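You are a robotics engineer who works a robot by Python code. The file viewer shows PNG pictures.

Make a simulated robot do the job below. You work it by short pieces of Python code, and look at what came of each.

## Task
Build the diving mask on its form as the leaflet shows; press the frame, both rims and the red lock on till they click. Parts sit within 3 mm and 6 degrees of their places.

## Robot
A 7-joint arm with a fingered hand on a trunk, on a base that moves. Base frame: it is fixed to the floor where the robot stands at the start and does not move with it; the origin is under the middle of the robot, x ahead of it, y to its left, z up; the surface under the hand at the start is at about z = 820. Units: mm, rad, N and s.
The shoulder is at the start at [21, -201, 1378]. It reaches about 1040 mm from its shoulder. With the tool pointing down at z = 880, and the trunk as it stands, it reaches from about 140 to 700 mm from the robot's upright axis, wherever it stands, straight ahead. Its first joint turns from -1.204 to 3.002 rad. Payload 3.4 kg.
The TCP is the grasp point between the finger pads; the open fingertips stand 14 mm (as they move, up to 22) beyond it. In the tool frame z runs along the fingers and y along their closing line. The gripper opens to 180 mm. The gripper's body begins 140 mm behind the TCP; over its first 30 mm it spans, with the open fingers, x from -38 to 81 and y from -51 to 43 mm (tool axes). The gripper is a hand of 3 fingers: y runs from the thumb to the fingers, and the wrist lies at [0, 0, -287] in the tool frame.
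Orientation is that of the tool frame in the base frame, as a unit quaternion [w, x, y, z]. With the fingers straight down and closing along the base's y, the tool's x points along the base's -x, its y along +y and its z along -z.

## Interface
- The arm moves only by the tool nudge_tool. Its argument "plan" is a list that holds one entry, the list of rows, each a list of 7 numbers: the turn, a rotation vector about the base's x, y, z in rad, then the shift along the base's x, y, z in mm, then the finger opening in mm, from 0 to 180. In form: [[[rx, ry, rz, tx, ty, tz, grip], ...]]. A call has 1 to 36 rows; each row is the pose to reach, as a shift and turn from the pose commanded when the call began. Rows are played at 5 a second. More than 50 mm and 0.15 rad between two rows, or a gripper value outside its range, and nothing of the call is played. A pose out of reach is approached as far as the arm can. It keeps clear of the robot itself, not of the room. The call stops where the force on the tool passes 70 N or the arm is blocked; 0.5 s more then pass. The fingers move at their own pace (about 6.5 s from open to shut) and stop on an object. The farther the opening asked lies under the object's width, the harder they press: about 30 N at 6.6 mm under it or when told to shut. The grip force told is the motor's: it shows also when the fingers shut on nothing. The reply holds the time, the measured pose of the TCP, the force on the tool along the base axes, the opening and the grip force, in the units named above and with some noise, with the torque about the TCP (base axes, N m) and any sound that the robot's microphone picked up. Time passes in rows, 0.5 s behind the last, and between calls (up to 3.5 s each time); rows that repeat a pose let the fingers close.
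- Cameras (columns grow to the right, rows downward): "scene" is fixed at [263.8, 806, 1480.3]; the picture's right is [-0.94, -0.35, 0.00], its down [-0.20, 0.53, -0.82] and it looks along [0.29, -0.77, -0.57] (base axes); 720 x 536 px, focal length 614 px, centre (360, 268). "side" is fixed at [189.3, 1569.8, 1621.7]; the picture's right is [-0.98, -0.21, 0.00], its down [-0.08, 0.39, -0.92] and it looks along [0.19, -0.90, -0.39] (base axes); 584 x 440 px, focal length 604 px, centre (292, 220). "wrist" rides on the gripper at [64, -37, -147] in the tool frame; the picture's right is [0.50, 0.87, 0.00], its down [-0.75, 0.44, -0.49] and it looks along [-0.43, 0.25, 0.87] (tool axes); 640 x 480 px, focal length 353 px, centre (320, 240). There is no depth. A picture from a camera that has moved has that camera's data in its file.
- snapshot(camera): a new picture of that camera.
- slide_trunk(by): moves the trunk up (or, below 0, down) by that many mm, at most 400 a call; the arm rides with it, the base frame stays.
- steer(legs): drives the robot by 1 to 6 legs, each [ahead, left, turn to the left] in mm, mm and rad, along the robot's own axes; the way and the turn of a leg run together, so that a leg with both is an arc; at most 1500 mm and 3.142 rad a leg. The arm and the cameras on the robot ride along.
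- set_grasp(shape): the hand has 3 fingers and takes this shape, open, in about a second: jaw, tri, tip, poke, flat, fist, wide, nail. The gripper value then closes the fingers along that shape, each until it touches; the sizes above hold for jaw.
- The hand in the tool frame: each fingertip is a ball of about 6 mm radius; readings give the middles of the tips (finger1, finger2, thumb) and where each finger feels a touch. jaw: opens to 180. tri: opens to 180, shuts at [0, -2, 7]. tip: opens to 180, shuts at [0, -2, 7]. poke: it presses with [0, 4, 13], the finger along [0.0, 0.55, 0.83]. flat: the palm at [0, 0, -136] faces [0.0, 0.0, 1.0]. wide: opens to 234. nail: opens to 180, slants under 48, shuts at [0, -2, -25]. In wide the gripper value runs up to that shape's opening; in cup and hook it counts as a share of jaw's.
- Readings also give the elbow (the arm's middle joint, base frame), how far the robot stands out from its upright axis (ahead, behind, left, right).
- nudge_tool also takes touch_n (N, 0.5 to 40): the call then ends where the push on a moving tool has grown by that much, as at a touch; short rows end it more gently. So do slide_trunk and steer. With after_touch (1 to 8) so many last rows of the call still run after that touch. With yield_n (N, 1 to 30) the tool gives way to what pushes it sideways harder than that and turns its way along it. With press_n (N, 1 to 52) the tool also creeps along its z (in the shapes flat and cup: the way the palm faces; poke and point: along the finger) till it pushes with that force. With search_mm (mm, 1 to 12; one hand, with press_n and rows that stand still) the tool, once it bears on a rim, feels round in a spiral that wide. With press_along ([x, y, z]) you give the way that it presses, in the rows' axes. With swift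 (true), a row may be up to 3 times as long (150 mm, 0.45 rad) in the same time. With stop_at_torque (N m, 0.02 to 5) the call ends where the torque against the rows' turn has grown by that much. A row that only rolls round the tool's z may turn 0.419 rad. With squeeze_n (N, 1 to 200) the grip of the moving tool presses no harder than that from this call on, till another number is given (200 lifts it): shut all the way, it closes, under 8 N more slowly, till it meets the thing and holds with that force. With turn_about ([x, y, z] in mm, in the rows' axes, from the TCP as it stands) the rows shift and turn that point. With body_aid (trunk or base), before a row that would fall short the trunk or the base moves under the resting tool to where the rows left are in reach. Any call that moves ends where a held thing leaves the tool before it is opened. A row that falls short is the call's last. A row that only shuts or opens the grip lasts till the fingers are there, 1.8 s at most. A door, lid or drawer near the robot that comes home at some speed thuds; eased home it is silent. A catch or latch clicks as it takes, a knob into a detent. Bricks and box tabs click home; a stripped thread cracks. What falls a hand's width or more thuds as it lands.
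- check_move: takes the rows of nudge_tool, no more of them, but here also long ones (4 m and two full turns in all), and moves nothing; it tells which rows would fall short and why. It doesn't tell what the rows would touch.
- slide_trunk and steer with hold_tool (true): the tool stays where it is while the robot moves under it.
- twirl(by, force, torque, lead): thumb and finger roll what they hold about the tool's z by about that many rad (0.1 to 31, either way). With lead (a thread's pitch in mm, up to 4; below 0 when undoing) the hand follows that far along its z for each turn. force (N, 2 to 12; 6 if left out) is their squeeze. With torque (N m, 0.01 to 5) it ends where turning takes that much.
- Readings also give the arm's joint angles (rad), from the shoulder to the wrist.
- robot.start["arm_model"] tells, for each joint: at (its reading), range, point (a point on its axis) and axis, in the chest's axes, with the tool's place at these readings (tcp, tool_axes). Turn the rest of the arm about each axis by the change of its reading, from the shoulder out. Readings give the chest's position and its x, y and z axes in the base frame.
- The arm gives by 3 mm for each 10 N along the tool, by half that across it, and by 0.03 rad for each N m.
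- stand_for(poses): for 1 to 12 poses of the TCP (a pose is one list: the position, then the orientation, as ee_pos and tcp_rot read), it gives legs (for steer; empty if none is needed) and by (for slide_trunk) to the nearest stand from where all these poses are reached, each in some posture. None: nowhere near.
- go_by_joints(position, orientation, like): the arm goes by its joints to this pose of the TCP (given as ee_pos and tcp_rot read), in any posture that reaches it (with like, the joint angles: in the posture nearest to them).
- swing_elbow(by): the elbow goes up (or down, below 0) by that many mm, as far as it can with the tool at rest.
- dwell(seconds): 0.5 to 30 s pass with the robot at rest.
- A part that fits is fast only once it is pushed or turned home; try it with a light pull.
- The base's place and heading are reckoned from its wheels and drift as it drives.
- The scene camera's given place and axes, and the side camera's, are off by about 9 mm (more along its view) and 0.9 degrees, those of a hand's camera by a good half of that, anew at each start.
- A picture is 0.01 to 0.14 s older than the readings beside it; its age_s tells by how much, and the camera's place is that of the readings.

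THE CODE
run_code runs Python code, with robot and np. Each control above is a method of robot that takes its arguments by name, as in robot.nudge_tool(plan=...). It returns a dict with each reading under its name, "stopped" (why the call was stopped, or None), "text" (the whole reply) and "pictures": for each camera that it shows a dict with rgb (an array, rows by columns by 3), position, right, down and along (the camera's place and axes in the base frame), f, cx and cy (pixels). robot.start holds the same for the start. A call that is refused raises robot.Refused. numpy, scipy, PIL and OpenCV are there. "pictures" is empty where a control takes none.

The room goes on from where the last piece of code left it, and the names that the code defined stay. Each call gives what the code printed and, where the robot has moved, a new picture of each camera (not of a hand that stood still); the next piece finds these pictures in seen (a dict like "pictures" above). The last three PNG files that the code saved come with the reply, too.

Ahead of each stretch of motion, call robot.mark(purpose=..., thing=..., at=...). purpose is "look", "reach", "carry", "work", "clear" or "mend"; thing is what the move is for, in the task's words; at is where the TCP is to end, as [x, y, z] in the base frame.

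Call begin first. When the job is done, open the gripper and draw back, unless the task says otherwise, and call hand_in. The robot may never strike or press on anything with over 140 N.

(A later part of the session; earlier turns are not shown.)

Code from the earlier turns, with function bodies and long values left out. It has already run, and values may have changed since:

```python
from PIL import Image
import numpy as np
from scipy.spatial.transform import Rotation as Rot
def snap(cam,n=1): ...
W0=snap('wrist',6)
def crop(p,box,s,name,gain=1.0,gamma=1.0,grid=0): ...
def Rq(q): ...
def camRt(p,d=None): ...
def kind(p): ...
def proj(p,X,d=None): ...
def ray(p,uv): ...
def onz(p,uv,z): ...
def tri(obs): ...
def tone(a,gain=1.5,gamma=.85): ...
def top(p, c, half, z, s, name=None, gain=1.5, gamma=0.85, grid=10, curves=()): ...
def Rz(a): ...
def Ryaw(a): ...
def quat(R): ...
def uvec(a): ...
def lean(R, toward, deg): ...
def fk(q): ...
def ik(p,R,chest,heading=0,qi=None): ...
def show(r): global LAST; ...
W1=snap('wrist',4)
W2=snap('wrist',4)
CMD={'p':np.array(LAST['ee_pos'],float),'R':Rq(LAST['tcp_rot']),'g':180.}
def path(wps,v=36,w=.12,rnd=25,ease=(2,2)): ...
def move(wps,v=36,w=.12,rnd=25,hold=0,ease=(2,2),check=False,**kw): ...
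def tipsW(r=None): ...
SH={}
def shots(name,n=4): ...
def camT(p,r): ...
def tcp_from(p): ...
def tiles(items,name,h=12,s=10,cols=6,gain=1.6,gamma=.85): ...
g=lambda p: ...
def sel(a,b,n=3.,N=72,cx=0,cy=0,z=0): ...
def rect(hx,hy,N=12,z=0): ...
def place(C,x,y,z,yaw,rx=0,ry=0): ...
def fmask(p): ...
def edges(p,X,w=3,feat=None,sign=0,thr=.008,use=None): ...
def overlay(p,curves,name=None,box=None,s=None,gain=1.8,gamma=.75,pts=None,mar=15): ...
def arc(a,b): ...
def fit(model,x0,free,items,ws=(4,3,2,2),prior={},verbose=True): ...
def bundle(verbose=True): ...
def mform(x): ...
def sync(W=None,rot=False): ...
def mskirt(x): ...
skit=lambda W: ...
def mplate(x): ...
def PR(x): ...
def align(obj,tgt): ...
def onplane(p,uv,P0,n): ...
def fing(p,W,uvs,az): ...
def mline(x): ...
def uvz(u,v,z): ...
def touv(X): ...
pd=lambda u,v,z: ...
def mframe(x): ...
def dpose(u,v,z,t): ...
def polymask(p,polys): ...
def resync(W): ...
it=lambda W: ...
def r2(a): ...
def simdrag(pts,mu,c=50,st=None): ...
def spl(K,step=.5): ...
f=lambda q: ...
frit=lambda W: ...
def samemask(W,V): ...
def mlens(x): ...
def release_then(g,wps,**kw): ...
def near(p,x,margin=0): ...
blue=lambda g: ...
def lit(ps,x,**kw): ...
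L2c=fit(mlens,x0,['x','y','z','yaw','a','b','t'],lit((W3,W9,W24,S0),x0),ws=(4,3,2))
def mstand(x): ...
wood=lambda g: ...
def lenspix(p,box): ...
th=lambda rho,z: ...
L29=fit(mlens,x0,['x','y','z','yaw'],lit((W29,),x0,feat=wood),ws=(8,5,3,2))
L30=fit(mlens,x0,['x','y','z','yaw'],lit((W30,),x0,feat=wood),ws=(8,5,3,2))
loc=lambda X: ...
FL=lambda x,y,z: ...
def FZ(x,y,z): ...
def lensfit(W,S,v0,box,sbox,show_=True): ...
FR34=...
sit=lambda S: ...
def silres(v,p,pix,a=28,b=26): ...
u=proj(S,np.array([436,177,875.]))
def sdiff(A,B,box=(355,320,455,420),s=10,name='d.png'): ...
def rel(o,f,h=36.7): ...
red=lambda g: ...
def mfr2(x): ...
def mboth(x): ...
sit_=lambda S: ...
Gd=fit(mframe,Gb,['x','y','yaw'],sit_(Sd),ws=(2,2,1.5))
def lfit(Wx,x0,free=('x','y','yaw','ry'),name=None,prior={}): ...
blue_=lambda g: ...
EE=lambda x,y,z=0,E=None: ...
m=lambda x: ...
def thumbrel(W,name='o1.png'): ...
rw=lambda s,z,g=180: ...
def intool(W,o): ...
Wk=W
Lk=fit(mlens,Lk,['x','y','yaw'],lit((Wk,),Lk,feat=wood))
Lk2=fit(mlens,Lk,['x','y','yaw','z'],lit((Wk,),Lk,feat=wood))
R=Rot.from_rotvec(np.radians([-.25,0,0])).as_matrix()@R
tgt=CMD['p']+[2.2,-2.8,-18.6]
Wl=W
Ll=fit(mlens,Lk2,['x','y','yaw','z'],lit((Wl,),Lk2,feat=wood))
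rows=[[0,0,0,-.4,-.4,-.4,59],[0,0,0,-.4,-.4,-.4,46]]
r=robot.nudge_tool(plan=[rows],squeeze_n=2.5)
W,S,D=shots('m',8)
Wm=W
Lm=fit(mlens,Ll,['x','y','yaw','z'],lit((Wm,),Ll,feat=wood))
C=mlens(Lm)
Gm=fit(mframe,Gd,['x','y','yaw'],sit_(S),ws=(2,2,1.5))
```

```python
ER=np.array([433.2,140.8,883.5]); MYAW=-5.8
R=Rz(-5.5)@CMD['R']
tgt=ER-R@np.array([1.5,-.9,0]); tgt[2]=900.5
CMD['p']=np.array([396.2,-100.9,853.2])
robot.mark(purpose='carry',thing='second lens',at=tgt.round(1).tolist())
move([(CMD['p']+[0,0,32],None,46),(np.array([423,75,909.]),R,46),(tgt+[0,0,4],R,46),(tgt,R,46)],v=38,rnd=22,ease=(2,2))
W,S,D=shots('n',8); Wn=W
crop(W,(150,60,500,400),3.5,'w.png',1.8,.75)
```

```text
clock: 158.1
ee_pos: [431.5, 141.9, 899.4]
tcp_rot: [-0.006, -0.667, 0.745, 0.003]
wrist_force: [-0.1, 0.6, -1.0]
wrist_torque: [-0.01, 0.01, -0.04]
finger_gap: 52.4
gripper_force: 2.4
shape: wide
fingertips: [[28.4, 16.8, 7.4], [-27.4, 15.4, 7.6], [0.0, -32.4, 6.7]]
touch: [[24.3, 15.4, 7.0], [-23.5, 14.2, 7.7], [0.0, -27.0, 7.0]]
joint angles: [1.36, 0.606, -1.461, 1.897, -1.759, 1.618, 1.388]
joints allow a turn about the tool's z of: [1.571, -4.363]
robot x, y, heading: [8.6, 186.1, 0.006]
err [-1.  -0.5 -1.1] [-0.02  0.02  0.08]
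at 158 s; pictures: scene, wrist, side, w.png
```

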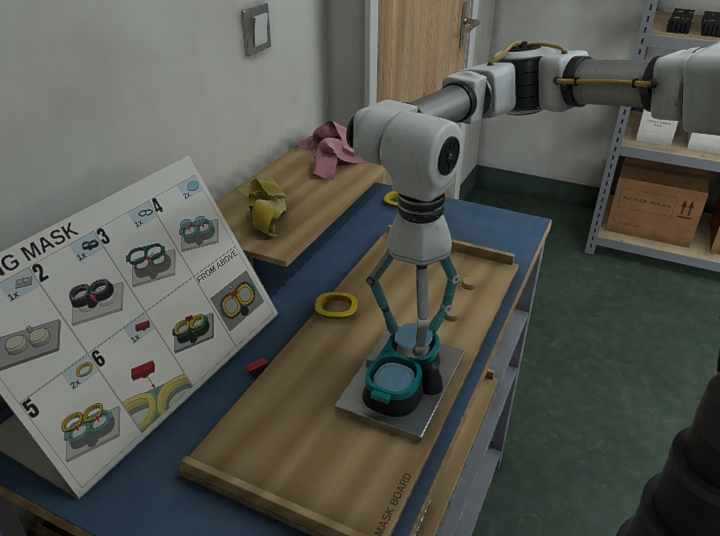

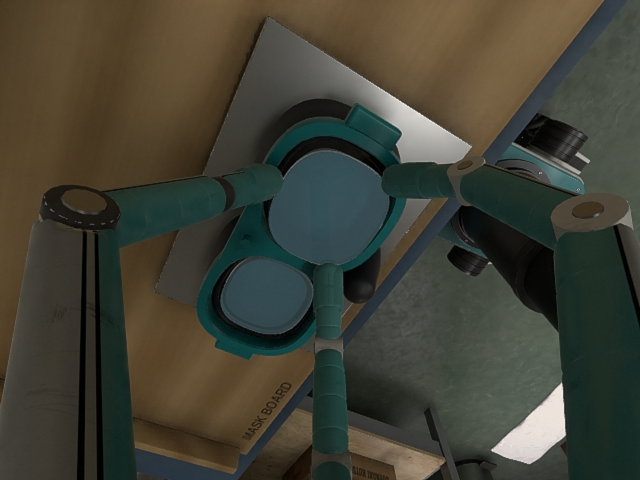

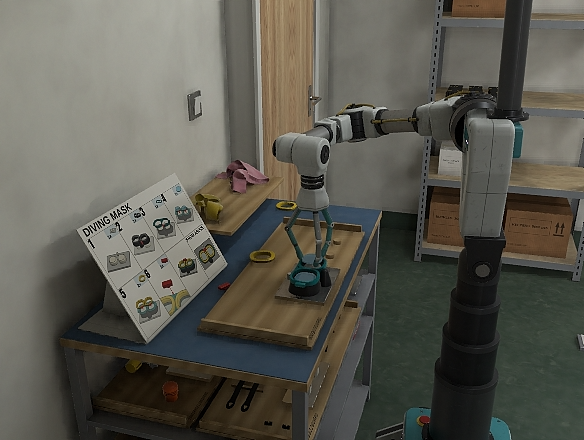

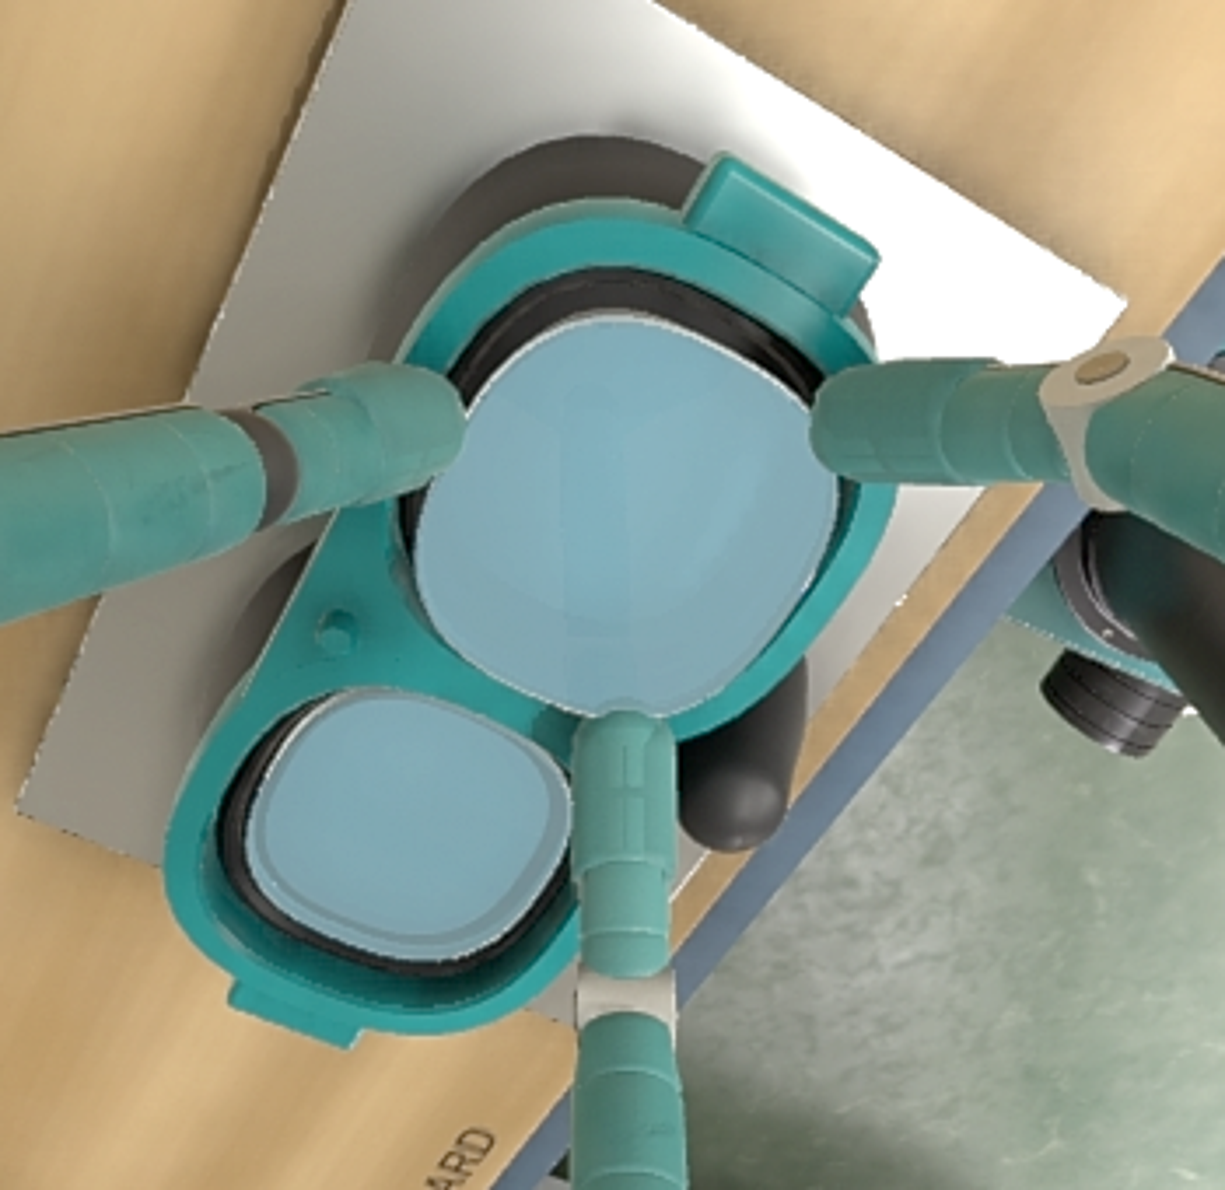

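```python
Sn=S
FM=[[(0,170),(225,174),(255,162),(278,167),(285,185),(275,200),(235,212),(125,250),(135,480),(0,480)],[(313,268),(328,258),(343,268),(352,480),(310,480)],[(380,180),(390,164),(450,158),(485,154),(640,195),(640,480),(555,480),(550,240),(450,203),(390,200)]]
polymask(Wn,FM); polymask(Wm,FM)
itF=lambda W:[(W,'Li',{}),(W,'Ri',dict(use=arc(170,40))),(W,'L',dict(use=arc(20,65)|arc(115,200))),(W,'R',dict(use=arc(125,215)))]
Fn=fit(mframe,dict(FR34,x=436.9,y=177.3,yaw=-5.8),['x','y','yaw','z'],itF(Wn))
Fn2=fit(mframe,dict(Fn,z=883.5),['x','y','yaw'],itF(Wn))
p_,R_=tcp_from(Wn); c=p_+R_@np.array([1.6,-.9,6.2]); print(p_)
Ln=dict(Lm,x=c[0],y=c[1],z=c[2],yaw=-5.6,rx=0,ry=0)
Ln=fit(mlens,Ln,['x','y','yaw'],lit((Wn,),Ln,feat=red,sign=-1)); print(intool(Wn,Ln),rel(Ln,Fn,-36.7),rel(Ln,Fn2,-36.7))
Ln2=fit(mlens,Ln,['x','y','yaw','z','rx','ry'],lit((Wn,),Ln,feat=red,sign=-1)); print(intool(Wn,Ln2),rel(Ln2,Fn,-36.7))
LL=dict(Ln,x=440,y=214,z=Fn['z']-7); LL=fit(mlens,LL,['x','y','yaw'],[(Wn,'t',dict(use=arc(10,200),feat=red,sign=-1))]); print('left',rel(LL,Fn))
C=mframe(Fn);overlay(Wn,[C['Li'],C['L'],C['Ri'],C['R'],mlens(Ln)['t'],mlens(Ln)['b']],'o1.png',box=(190,100,420,370),s=5)
Ls=dict(Ln,x=Ln['x']-1.2,y=Ln['y']+2.3,z=893.7)
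Ls=fit(mlens,Ls,['x','y'],[(Sn,'t',dict(use=arc(255,335)|arc(170,205),feat=blue_,sign=-1)),(Sn,'b',dict(use=arc(25,80),feat=lambda g:g[...,2]-g[...,1]*.9,sign=-1))],ws=(2,2)); print(rel(Ls,Gm,-36.7))
C=mframe(Gm);overlay(Sn,[C['Li'],C['L'],C['Ri'],C['R'],mlens(Ls)['t'],mlens(Ls)['b']],'o2.png',box=(365,305,455,400),s=11)
```

```text
{'x': 435.64, 'y': 177.48, 'yaw': -5.83, 'z': 882.65} n [56, 30, 21, 16] med 0.31
{'x': 436.05, 'y': 177.27, 'yaw': -6.03} n [43, 30, 21, 15] med 0.27
[431.95690093 141.89432834 899.963618  ]
{'x': 432.57, 'y': 140.09, 'yaw': -4.7} n [34, 21] med 0.32
(array([ 1.69, -0.88,  6.2 ]), 'yaw', np.float64(-91.6), 'n', array([0.3, 0.7])) (array([ 0.74, -0.81, 11.11]), 1.1) (array([ 0.44, -0.65, 10.26]), 1.3)
{'x': 432.68, 'y': 139.79, 'yaw': -4.83, 'z': 894.57, 'rx': 0.41, 'ry': -0.41} n [34, 21] med 0.16
(array([ 1.98, -1.01,  5.4 ]), 'yaw', np.float64(-91.5), 'n', array([0.8, 1. ])) (array([ 0.88, -1.1 , 11.92]), 1.0)
{'x': 438.94, 'y': 213.49, 'yaw': -5.7} n [38] med 0.11
left (array([-0.38, -0.55, -7.  ]), 0.1)
{'x': 430.82, 'y': 142.43} n [18, 11] med 0.32
(array([-0.9 , -0.75, 10.19]), 1.1)
at 158 s; pictures: o1.png, o2.png
```

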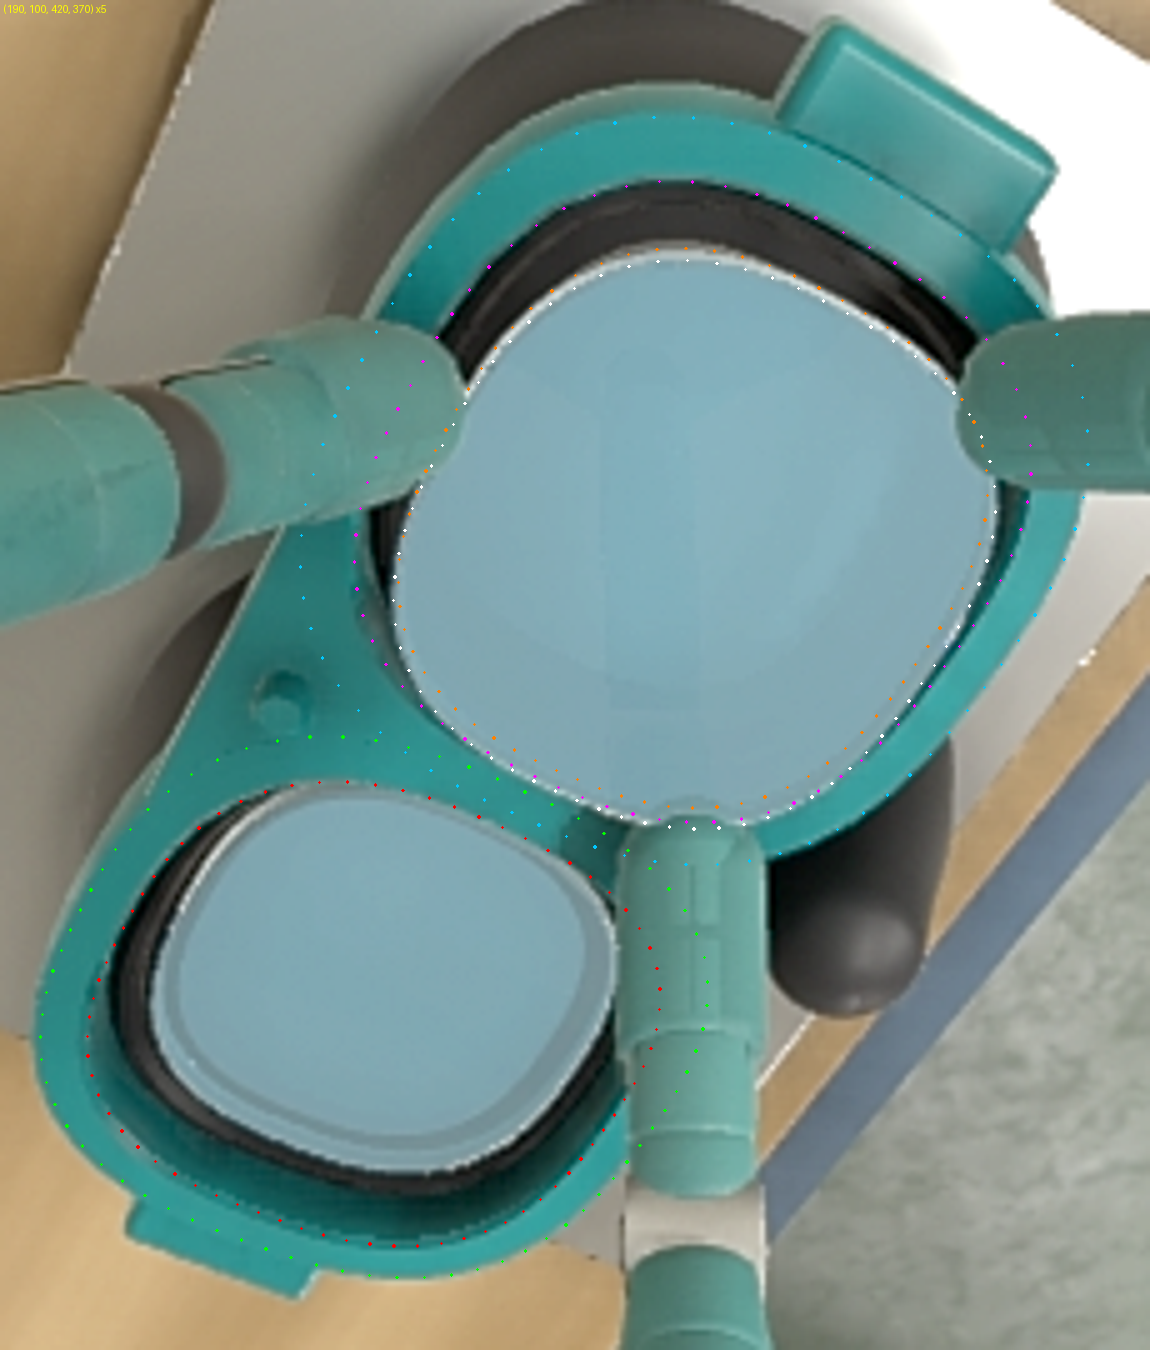

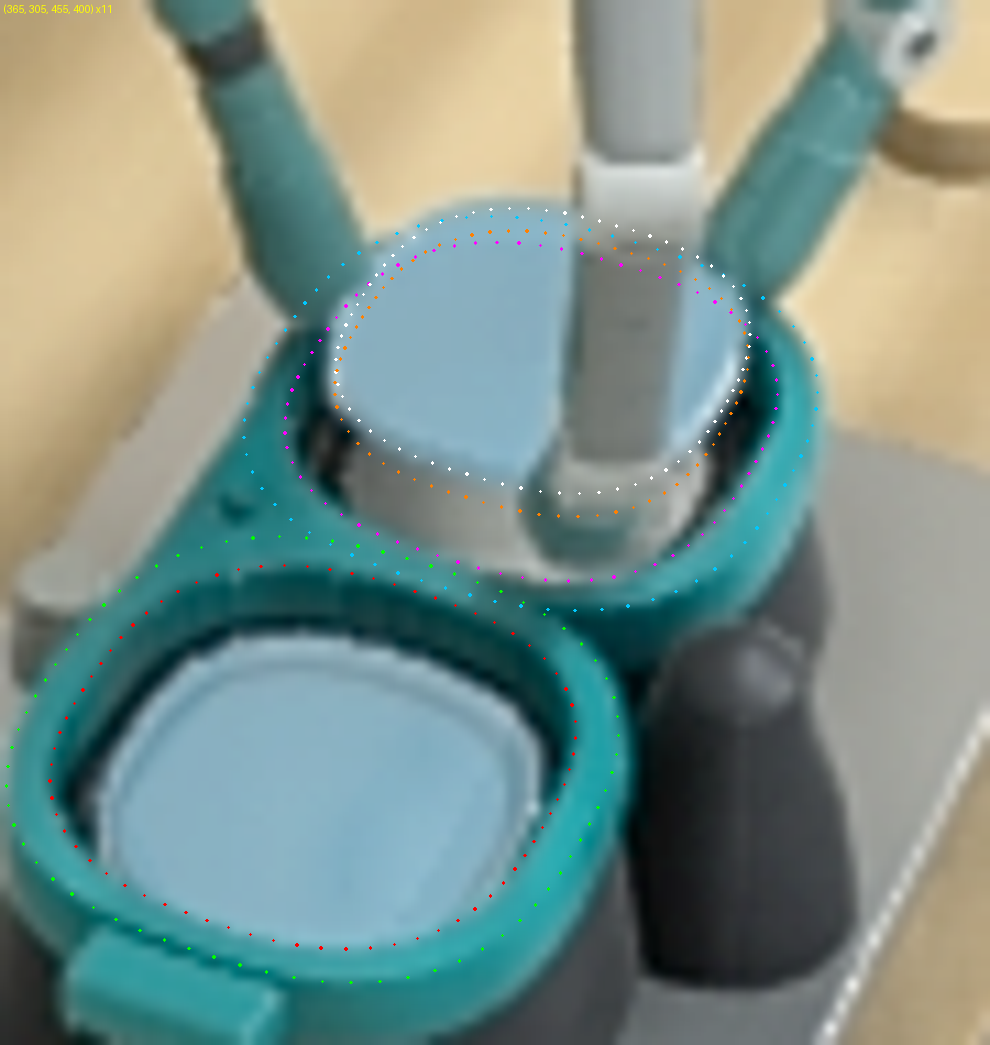

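```python
d=Rz(MYAW)@np.array([-.55,1.0,-1.7])
robot.mark(purpose='carry',thing='second lens',at=(CMD['p']+d).round(1).tolist())
a=np.radians(-1.0)
rows=[[0,0,a,*d,46],[0,0,a,*d,46],[0,0,a,*d,62]]
r=robot.nudge_tool(plan=[rows]); show(r); CMD['p']=CMD['p']+d; CMD['R']=Rz(-1)@CMD['R']; CMD['g']=62
W,S,D=shots('o',8)
crop(W,(150,60,500,400),3.5,'w.png',1.8,.75)
crop(S,(int(u[0])-70,int(u[1])-90,int(u[0])+110,int(u[1])+60),6,'s.png',1.5,.8)
```

```text
clock: 159.5
ee_pos: [432.6, 141.9, 898.6]
tcp_rot: [-0.005, -0.661, 0.75, 0.004]
wrist_force: [0.1, -0.1, -0.3]
mean force: [0.04, -0.15, 0.14]
wrist_torque: [0.01, 0.0, 0.03]
finger_gap: 61.1
gripper_force: 0.0
shape: wide
fingertips: [[32.3, 19.2, 7.3], [-31.8, 17.9, 7.0], [0.1, -37.0, 6.9]]
joint angles: [1.358, 0.604, -1.459, 1.895, -1.761, 1.616, 1.405]
joints allow a turn about the tool's z of: [1.571, -4.363]
robot x, y, heading: [8.5, 186.1, 0.006]
at 160 s; pictures: scene, wrist, side, w.png, s.png
```

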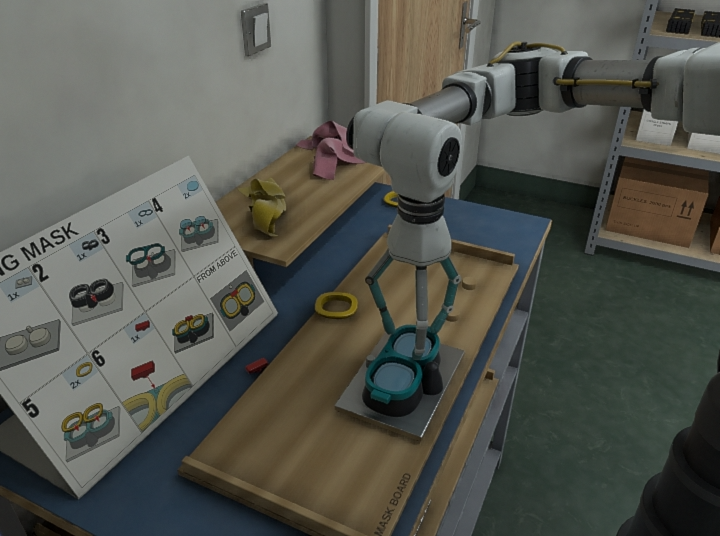

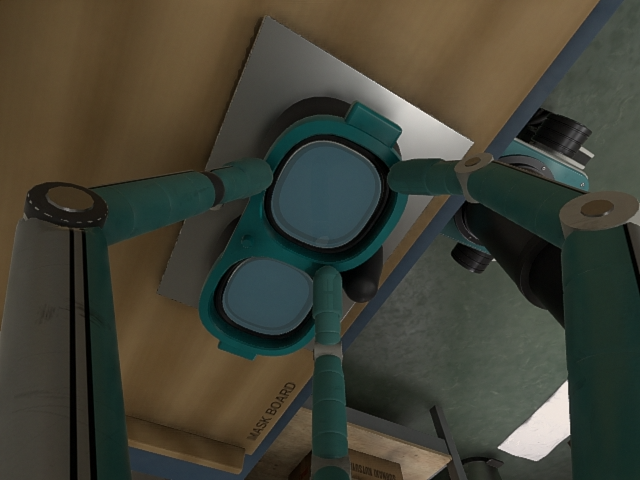

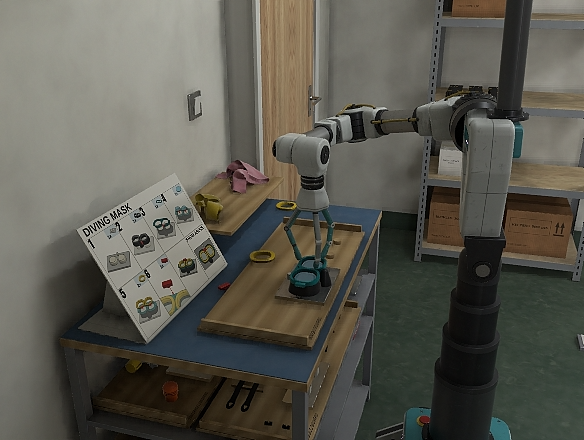

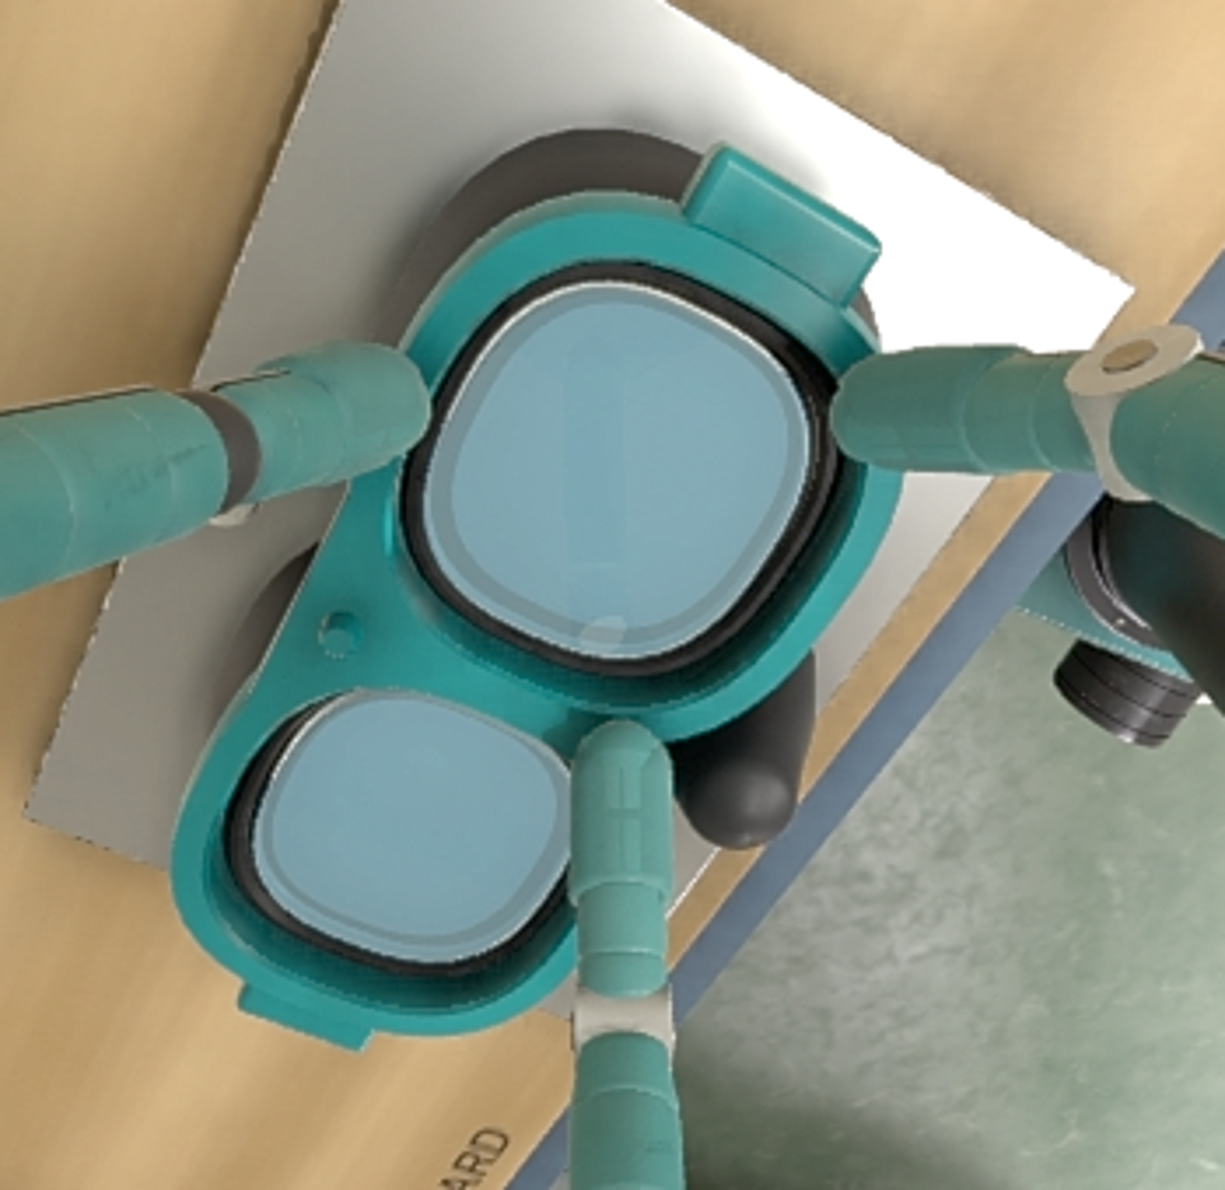

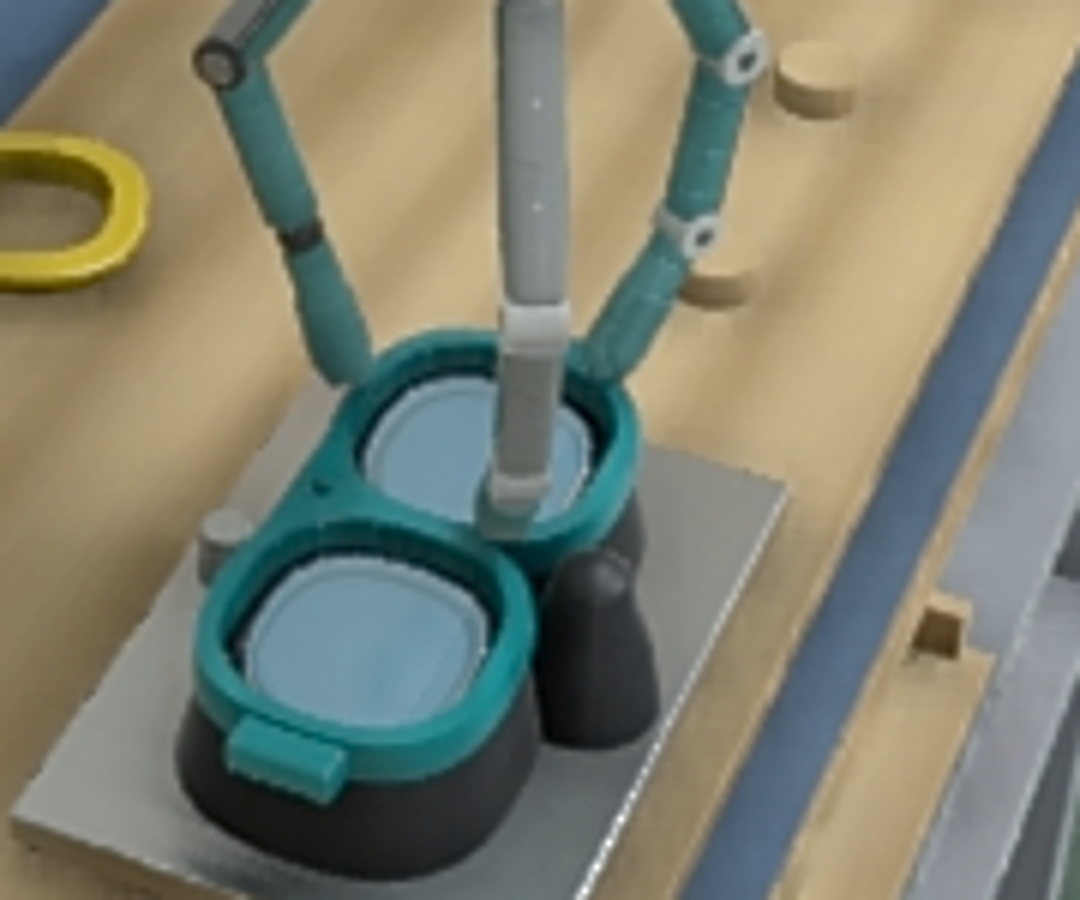

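```python
Wo,So,Do=W,S,D
polymask(Wo,[[(0,165),(255,155),(277,167),(275,200),(110,250),(130,480),(0,480)],[(313,268),(328,262),(343,268),(352,480),(310,480)],[(385,180),(392,160),(485,148),(640,195),(640,480),(555,480),(550,240),(450,203),(390,197)]])
Fo=fit(mframe,Fn,['x','y','yaw','z'],itF(Wo))
LR_=dict(Ln,x=432,y=141,z=Fo['z']-7); LR_=fit(mlens,LR_,['x','y','yaw'],lit((Wo,),LR_,feat=red,sign=-1)); print('right',rel(LR_,Fo,-36.7))
allW={k:v['W'] for k,v in SH.items()}; allW.update(W0=W0,W1=W1,W2=W2)
def views(X,n=6):
    o=[]
    for k,p in allW.items():
        R,t=camRt(p); uv=proj(p,X); dep=(X-t)@R[:,2]
        if dep>0 and 30<uv[0]<610 and 30<uv[1]<450: o.append((round(float(np.linalg.norm(X-t))),k,uv.round(0).tolist()))
    return sorted(o)[:n]
def sheet(X,half,ks,name,sz=480,gain=2,extra=()):
    ims=[]
    for p in [allW[k] for k in ks]+list(extra):
        R,t=camRt(p); uv=proj(p,X); h=int(half*p['f']/((X-t)@R[:,2])); b=(int(uv[0])-h,int(uv[1])-h,int(uv[0])+h,int(uv[1])+h)
        ims.append(Image.fromarray(tone(p['rgb'],gain,.8)).crop(b).resize((sz,sz),Image.BICUBIC))
    im=Image.new('RGB',(sz*3,sz*((len(ims)+2)//3)))
    for i,a in enumerate(ims): im.paste(a,(sz*(i%3),sz*(i//3)))
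    im.save(name)
for nm,X,h in(('B',np.array([595,46,840.]),55),('A',np.array([615,-388,828.]),55),('K',np.array([658.5,217.5,828]),30)):
    v=views(X,12); print(nm,v); sheet(X,h,[k for _,k,_ in v[:5]],nm+'.png',extra=[So])
```

```text
{'x': 436.16, 'y': 178.46, 'yaw': -6.17, 'z': 883.5} n [52, 31, 20, 16] med 0.26
{'x': 433.5, 'y': 142.1, 'yaw': -4.08} n [41, 24] med 0.16
right (array([ 1.26,  0.26, -7.  ]), 2.1)
B [(297, 'pass', [134.0, 95.0]), (451, 'W2', [522.0, 364.0]), (530, 'W1', [476.0, 294.0]), (669, 'W0', [569.0, 351.0])]
A [(193, 'framegrip', [559.0, 187.0]), (193, 'frametouch', [560.0, 187.0]), (232, 'overframe', [504.0, 147.0]), (251, 'drag2', [560.0, 321.0]), (341, 'W2', [110.0, 180.0]), (444, 'W0', [311.0, 228.0]), (444, 'W1', [164.0, 142.0])]
K [(400, 'pass', [100.0, 280.0]), (614, 'W2', [577.0, 434.0]), (675, 'W1', [527.0, 361.0]), (831, 'W0', [603.0, 405.0])]
at 160 s; pictures: B.png, A.png, K.png
```

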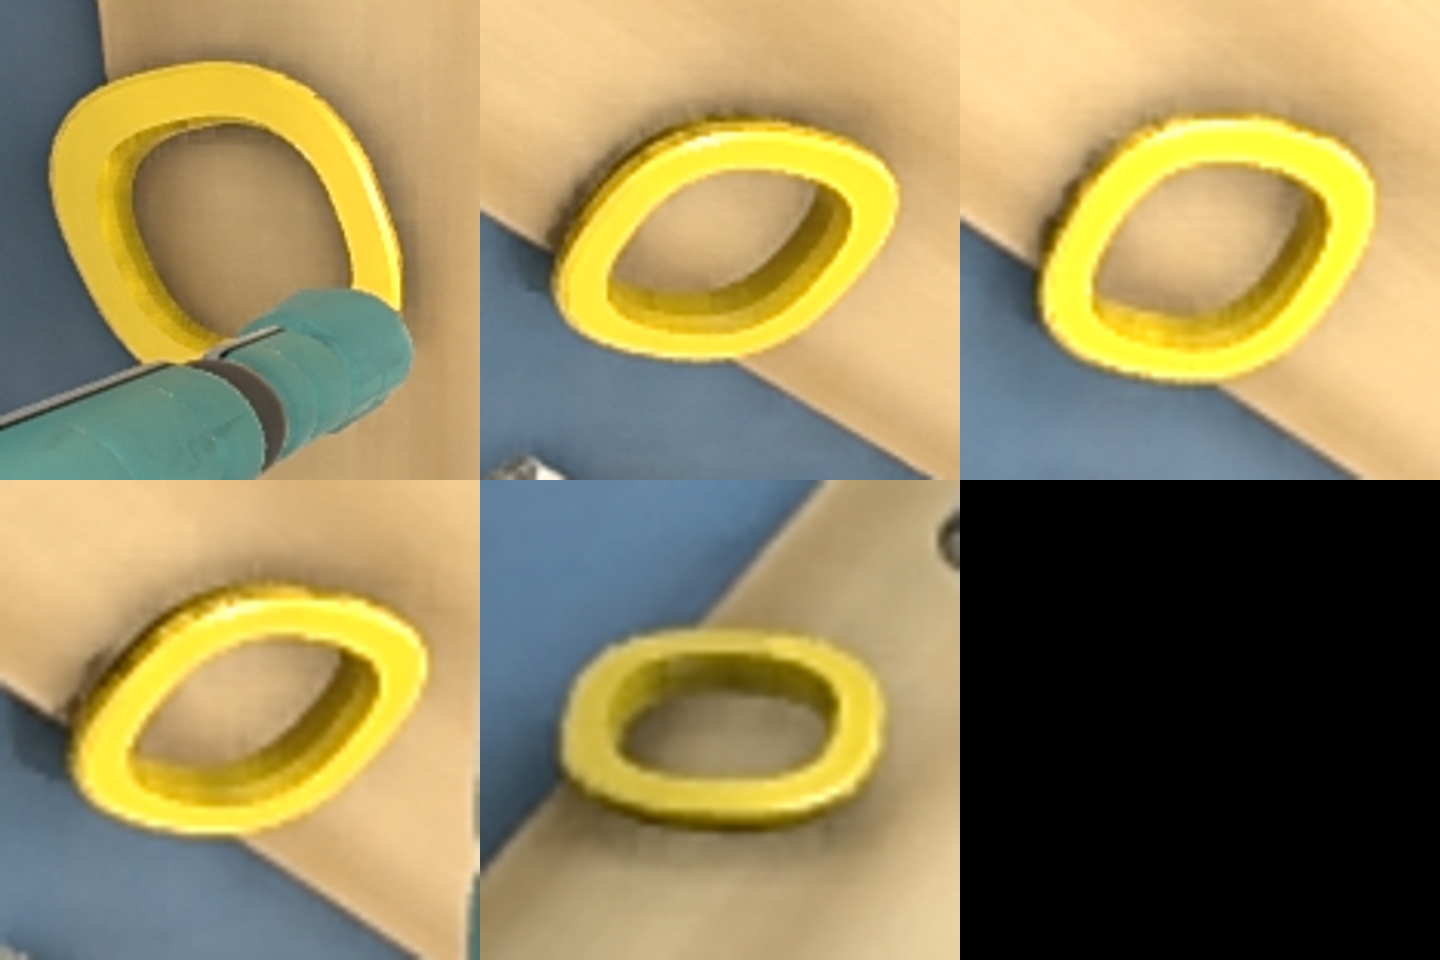

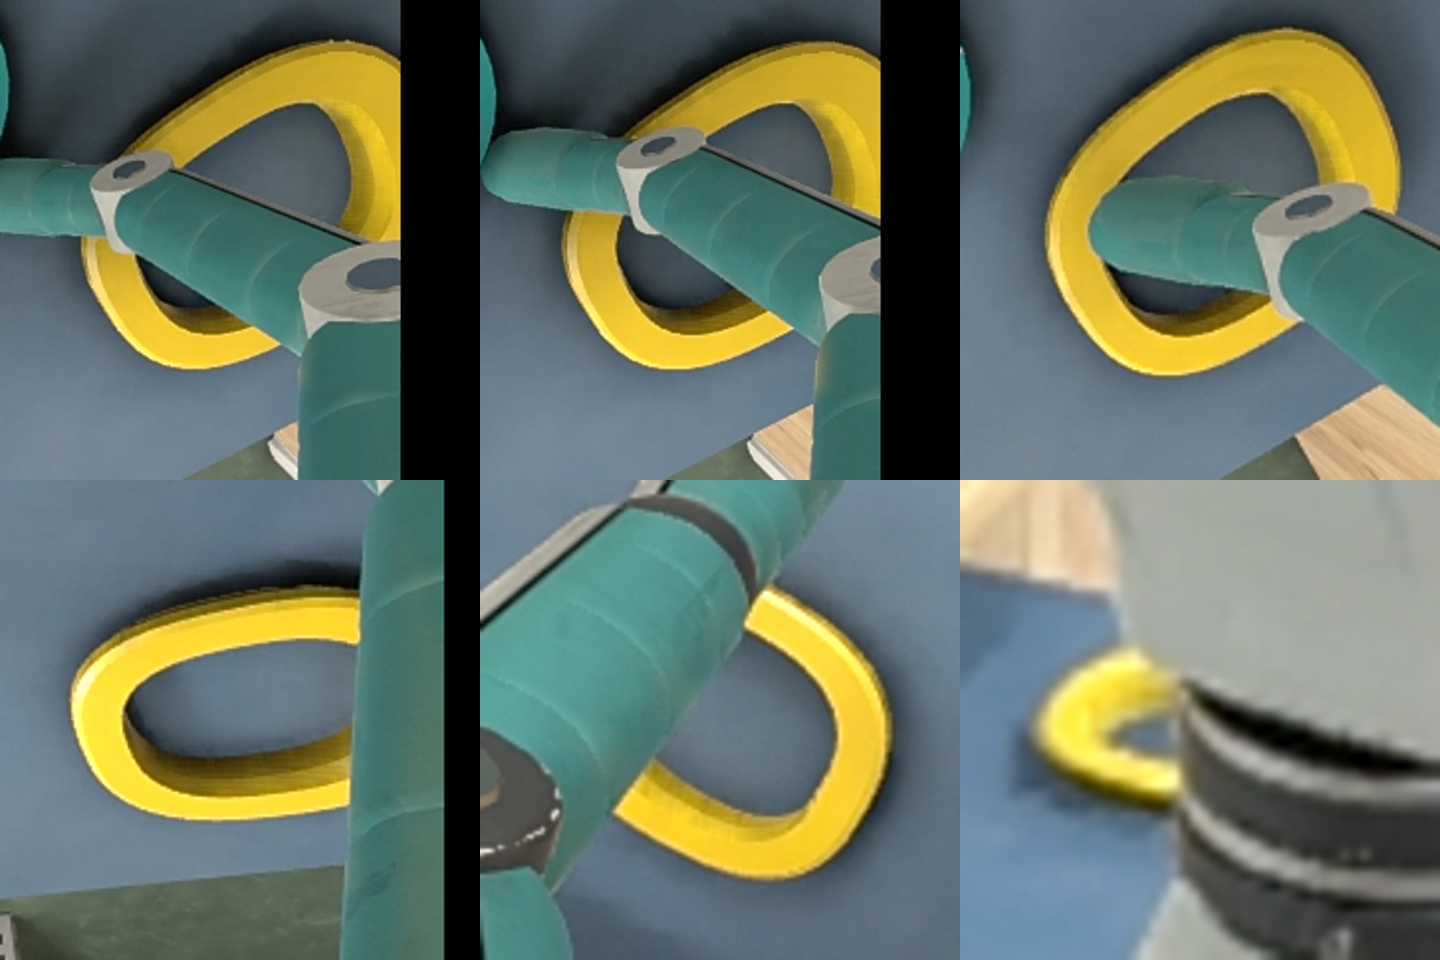

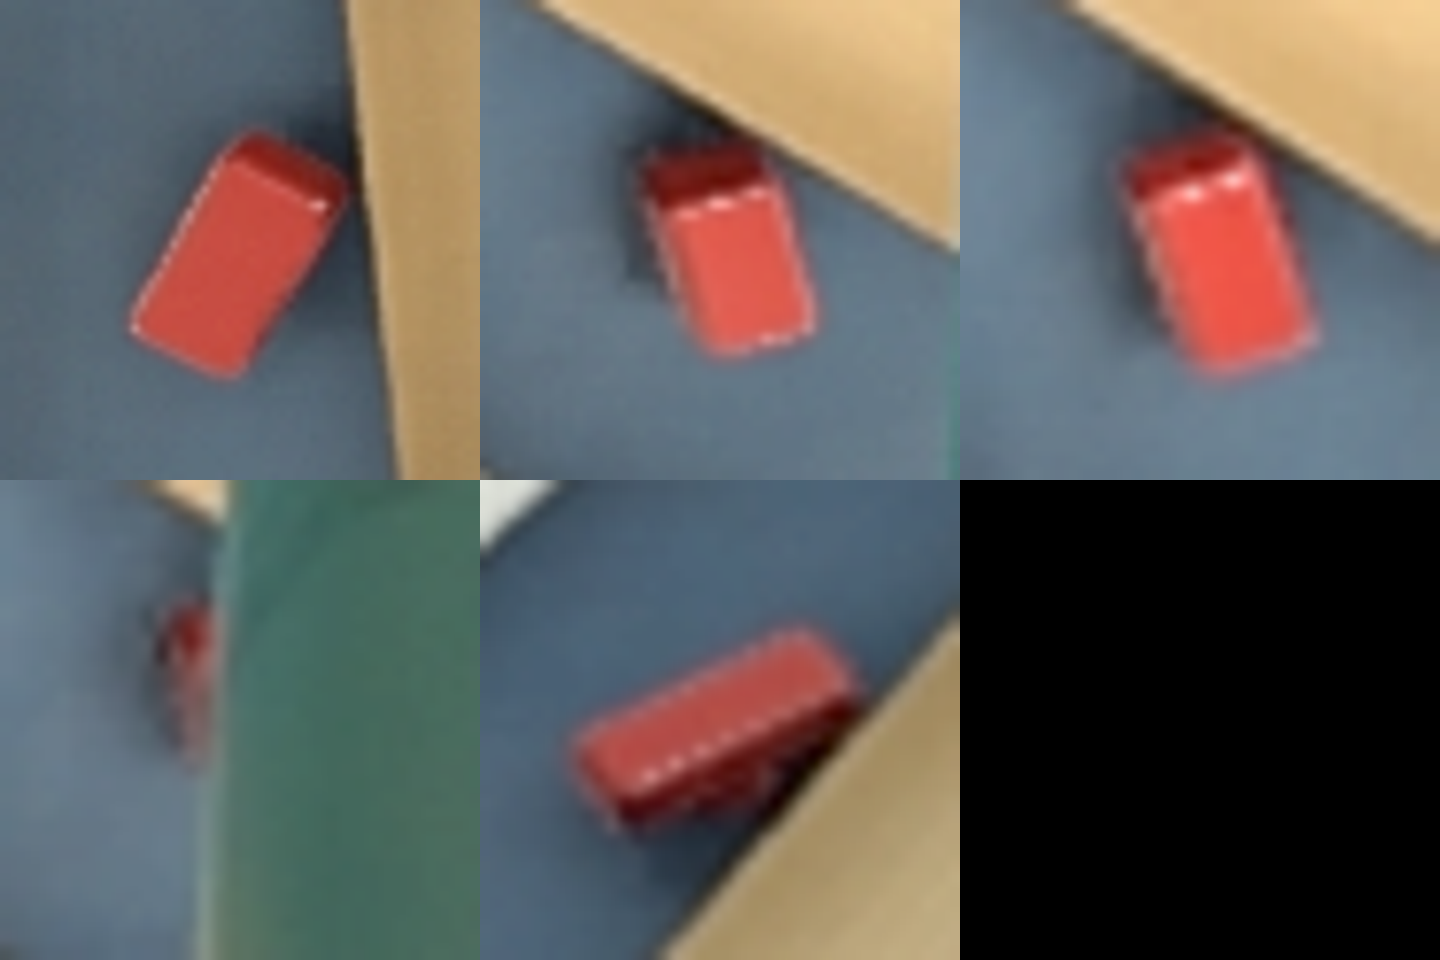

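```python
def mrim(x):
    f=lambda C:place(C,x['x'],x['y'],x['z'],x['yaw'],x.get('rx',0),x.get('ry',0))
    return dict(t=f(sel(x['a'],x['b'],2.6,z=-.7)),b=f(sel(x['a'],x['b'],2.6,z=-x['t'])),it=f(sel(x['ai'],x['bi'],2.6,z=0)),ib=f(sel(x['ai'],x['bi'],2.6,z=-x['H'])))
yel=lambda g:(g[...,0]+g[...,1]-2*g[...,2])/(g.sum(-1)+.05)
yl2=lambda g:(g[...,0]+g[...,1]-2*g[...,2])
def rit(ps,x,feat=yl2):
    o=[]
    for p in ps:
        n=near(p,x); o+=[(p,'t',dict(use=~n,feat=feat,sign=-1,thr=.02)),(p,'b',dict(use=n,feat=yel,sign=-1,thr=.03)),(p,'it',dict(use=n,feat=feat,sign=1,thr=.02)),(p,'ib',dict(use=~n,feat=yel,sign=1,thr=.03))]
    return o
x0=dict(x=615,y=-388,z=830.5,yaw=0,a=36,b=34,ai=25,bi=23,t=3.5,H=10.5)
for k in('overframe','drag2','frametouch'): allW[k].pop('_g',None)
ps=[allW[k] for k in('overframe','drag2','frametouch')]
top(ps[0],(615,-388),55,830,8,'t1.png'); top(allW['pass'],(595,46),55,842,8,'t2.png')
for yw in(-30,0,30,60,90): RA=fit(mrim,dict(x0,yaw=yw),['x','y','yaw'],rit(ps,x0),ws=(8,6,4,3,3))
x1=dict(x0,x=595,y=46,z=842.5)
for yw in(-30,0,30,60,90): RB=fit(mrim,dict(x1,yaw=yw),['x','y','yaw'],rit([allW['pass']],x1),ws=(8,6,4,3,3))
```

```text
{'x': 617.27, 'y': -386.77, 'yaw': 0.42} n [6, 29, 12, 12, 20, 21, 22, 29, 7, 21, 18, 7] med 1.11
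{'x': 617.13, 'y': -386.83, 'yaw': -1.67} n [5, 26, 13, 14, 25, 22, 23, 27, 7, 21, 18, 9] med 1.08
{'x': 617.46, 'y': -388.11, 'yaw': 38.37} n [8, 17, 11, 9, 7, 23, 21, 20, 4, 12, 12, 15] med 1.46
{'x': 616.76, 'y': -386.98, 'yaw': 77.66} n [8, 13, 9, 8, 19, 27, 28, 21, 6, 15, 17, 6] med 0.74
{'x': 618.49, 'y': -386.1, 'yaw': 96.79} n [21, 20, 19, 10, 16, 20, 19, 24, 14, 24, 23, 17] med 1.43
{'x': 595.69, 'y': 48.34, 'yaw': -29.89} n [20, 13, 12, 26] med 1.17
{'x': 593.52, 'y': 46.9, 'yaw': 11.16} n [7, 24, 25, 11] med 0.31
{'x': 597.44, 'y': 47.44, 'yaw': 16.31} n [23, 22, 9, 26] med 0.69
{'x': 596.78, 'y': 44.76, 'yaw': 98.56} n [16, 18, 16, 21] med 0.87
{'x': 598.78, 'y': 45.62, 'yaw': 107.6} n [13, 30, 11, 19] med 0.62
at 160 s; pictures: t1.png, t2.png
```

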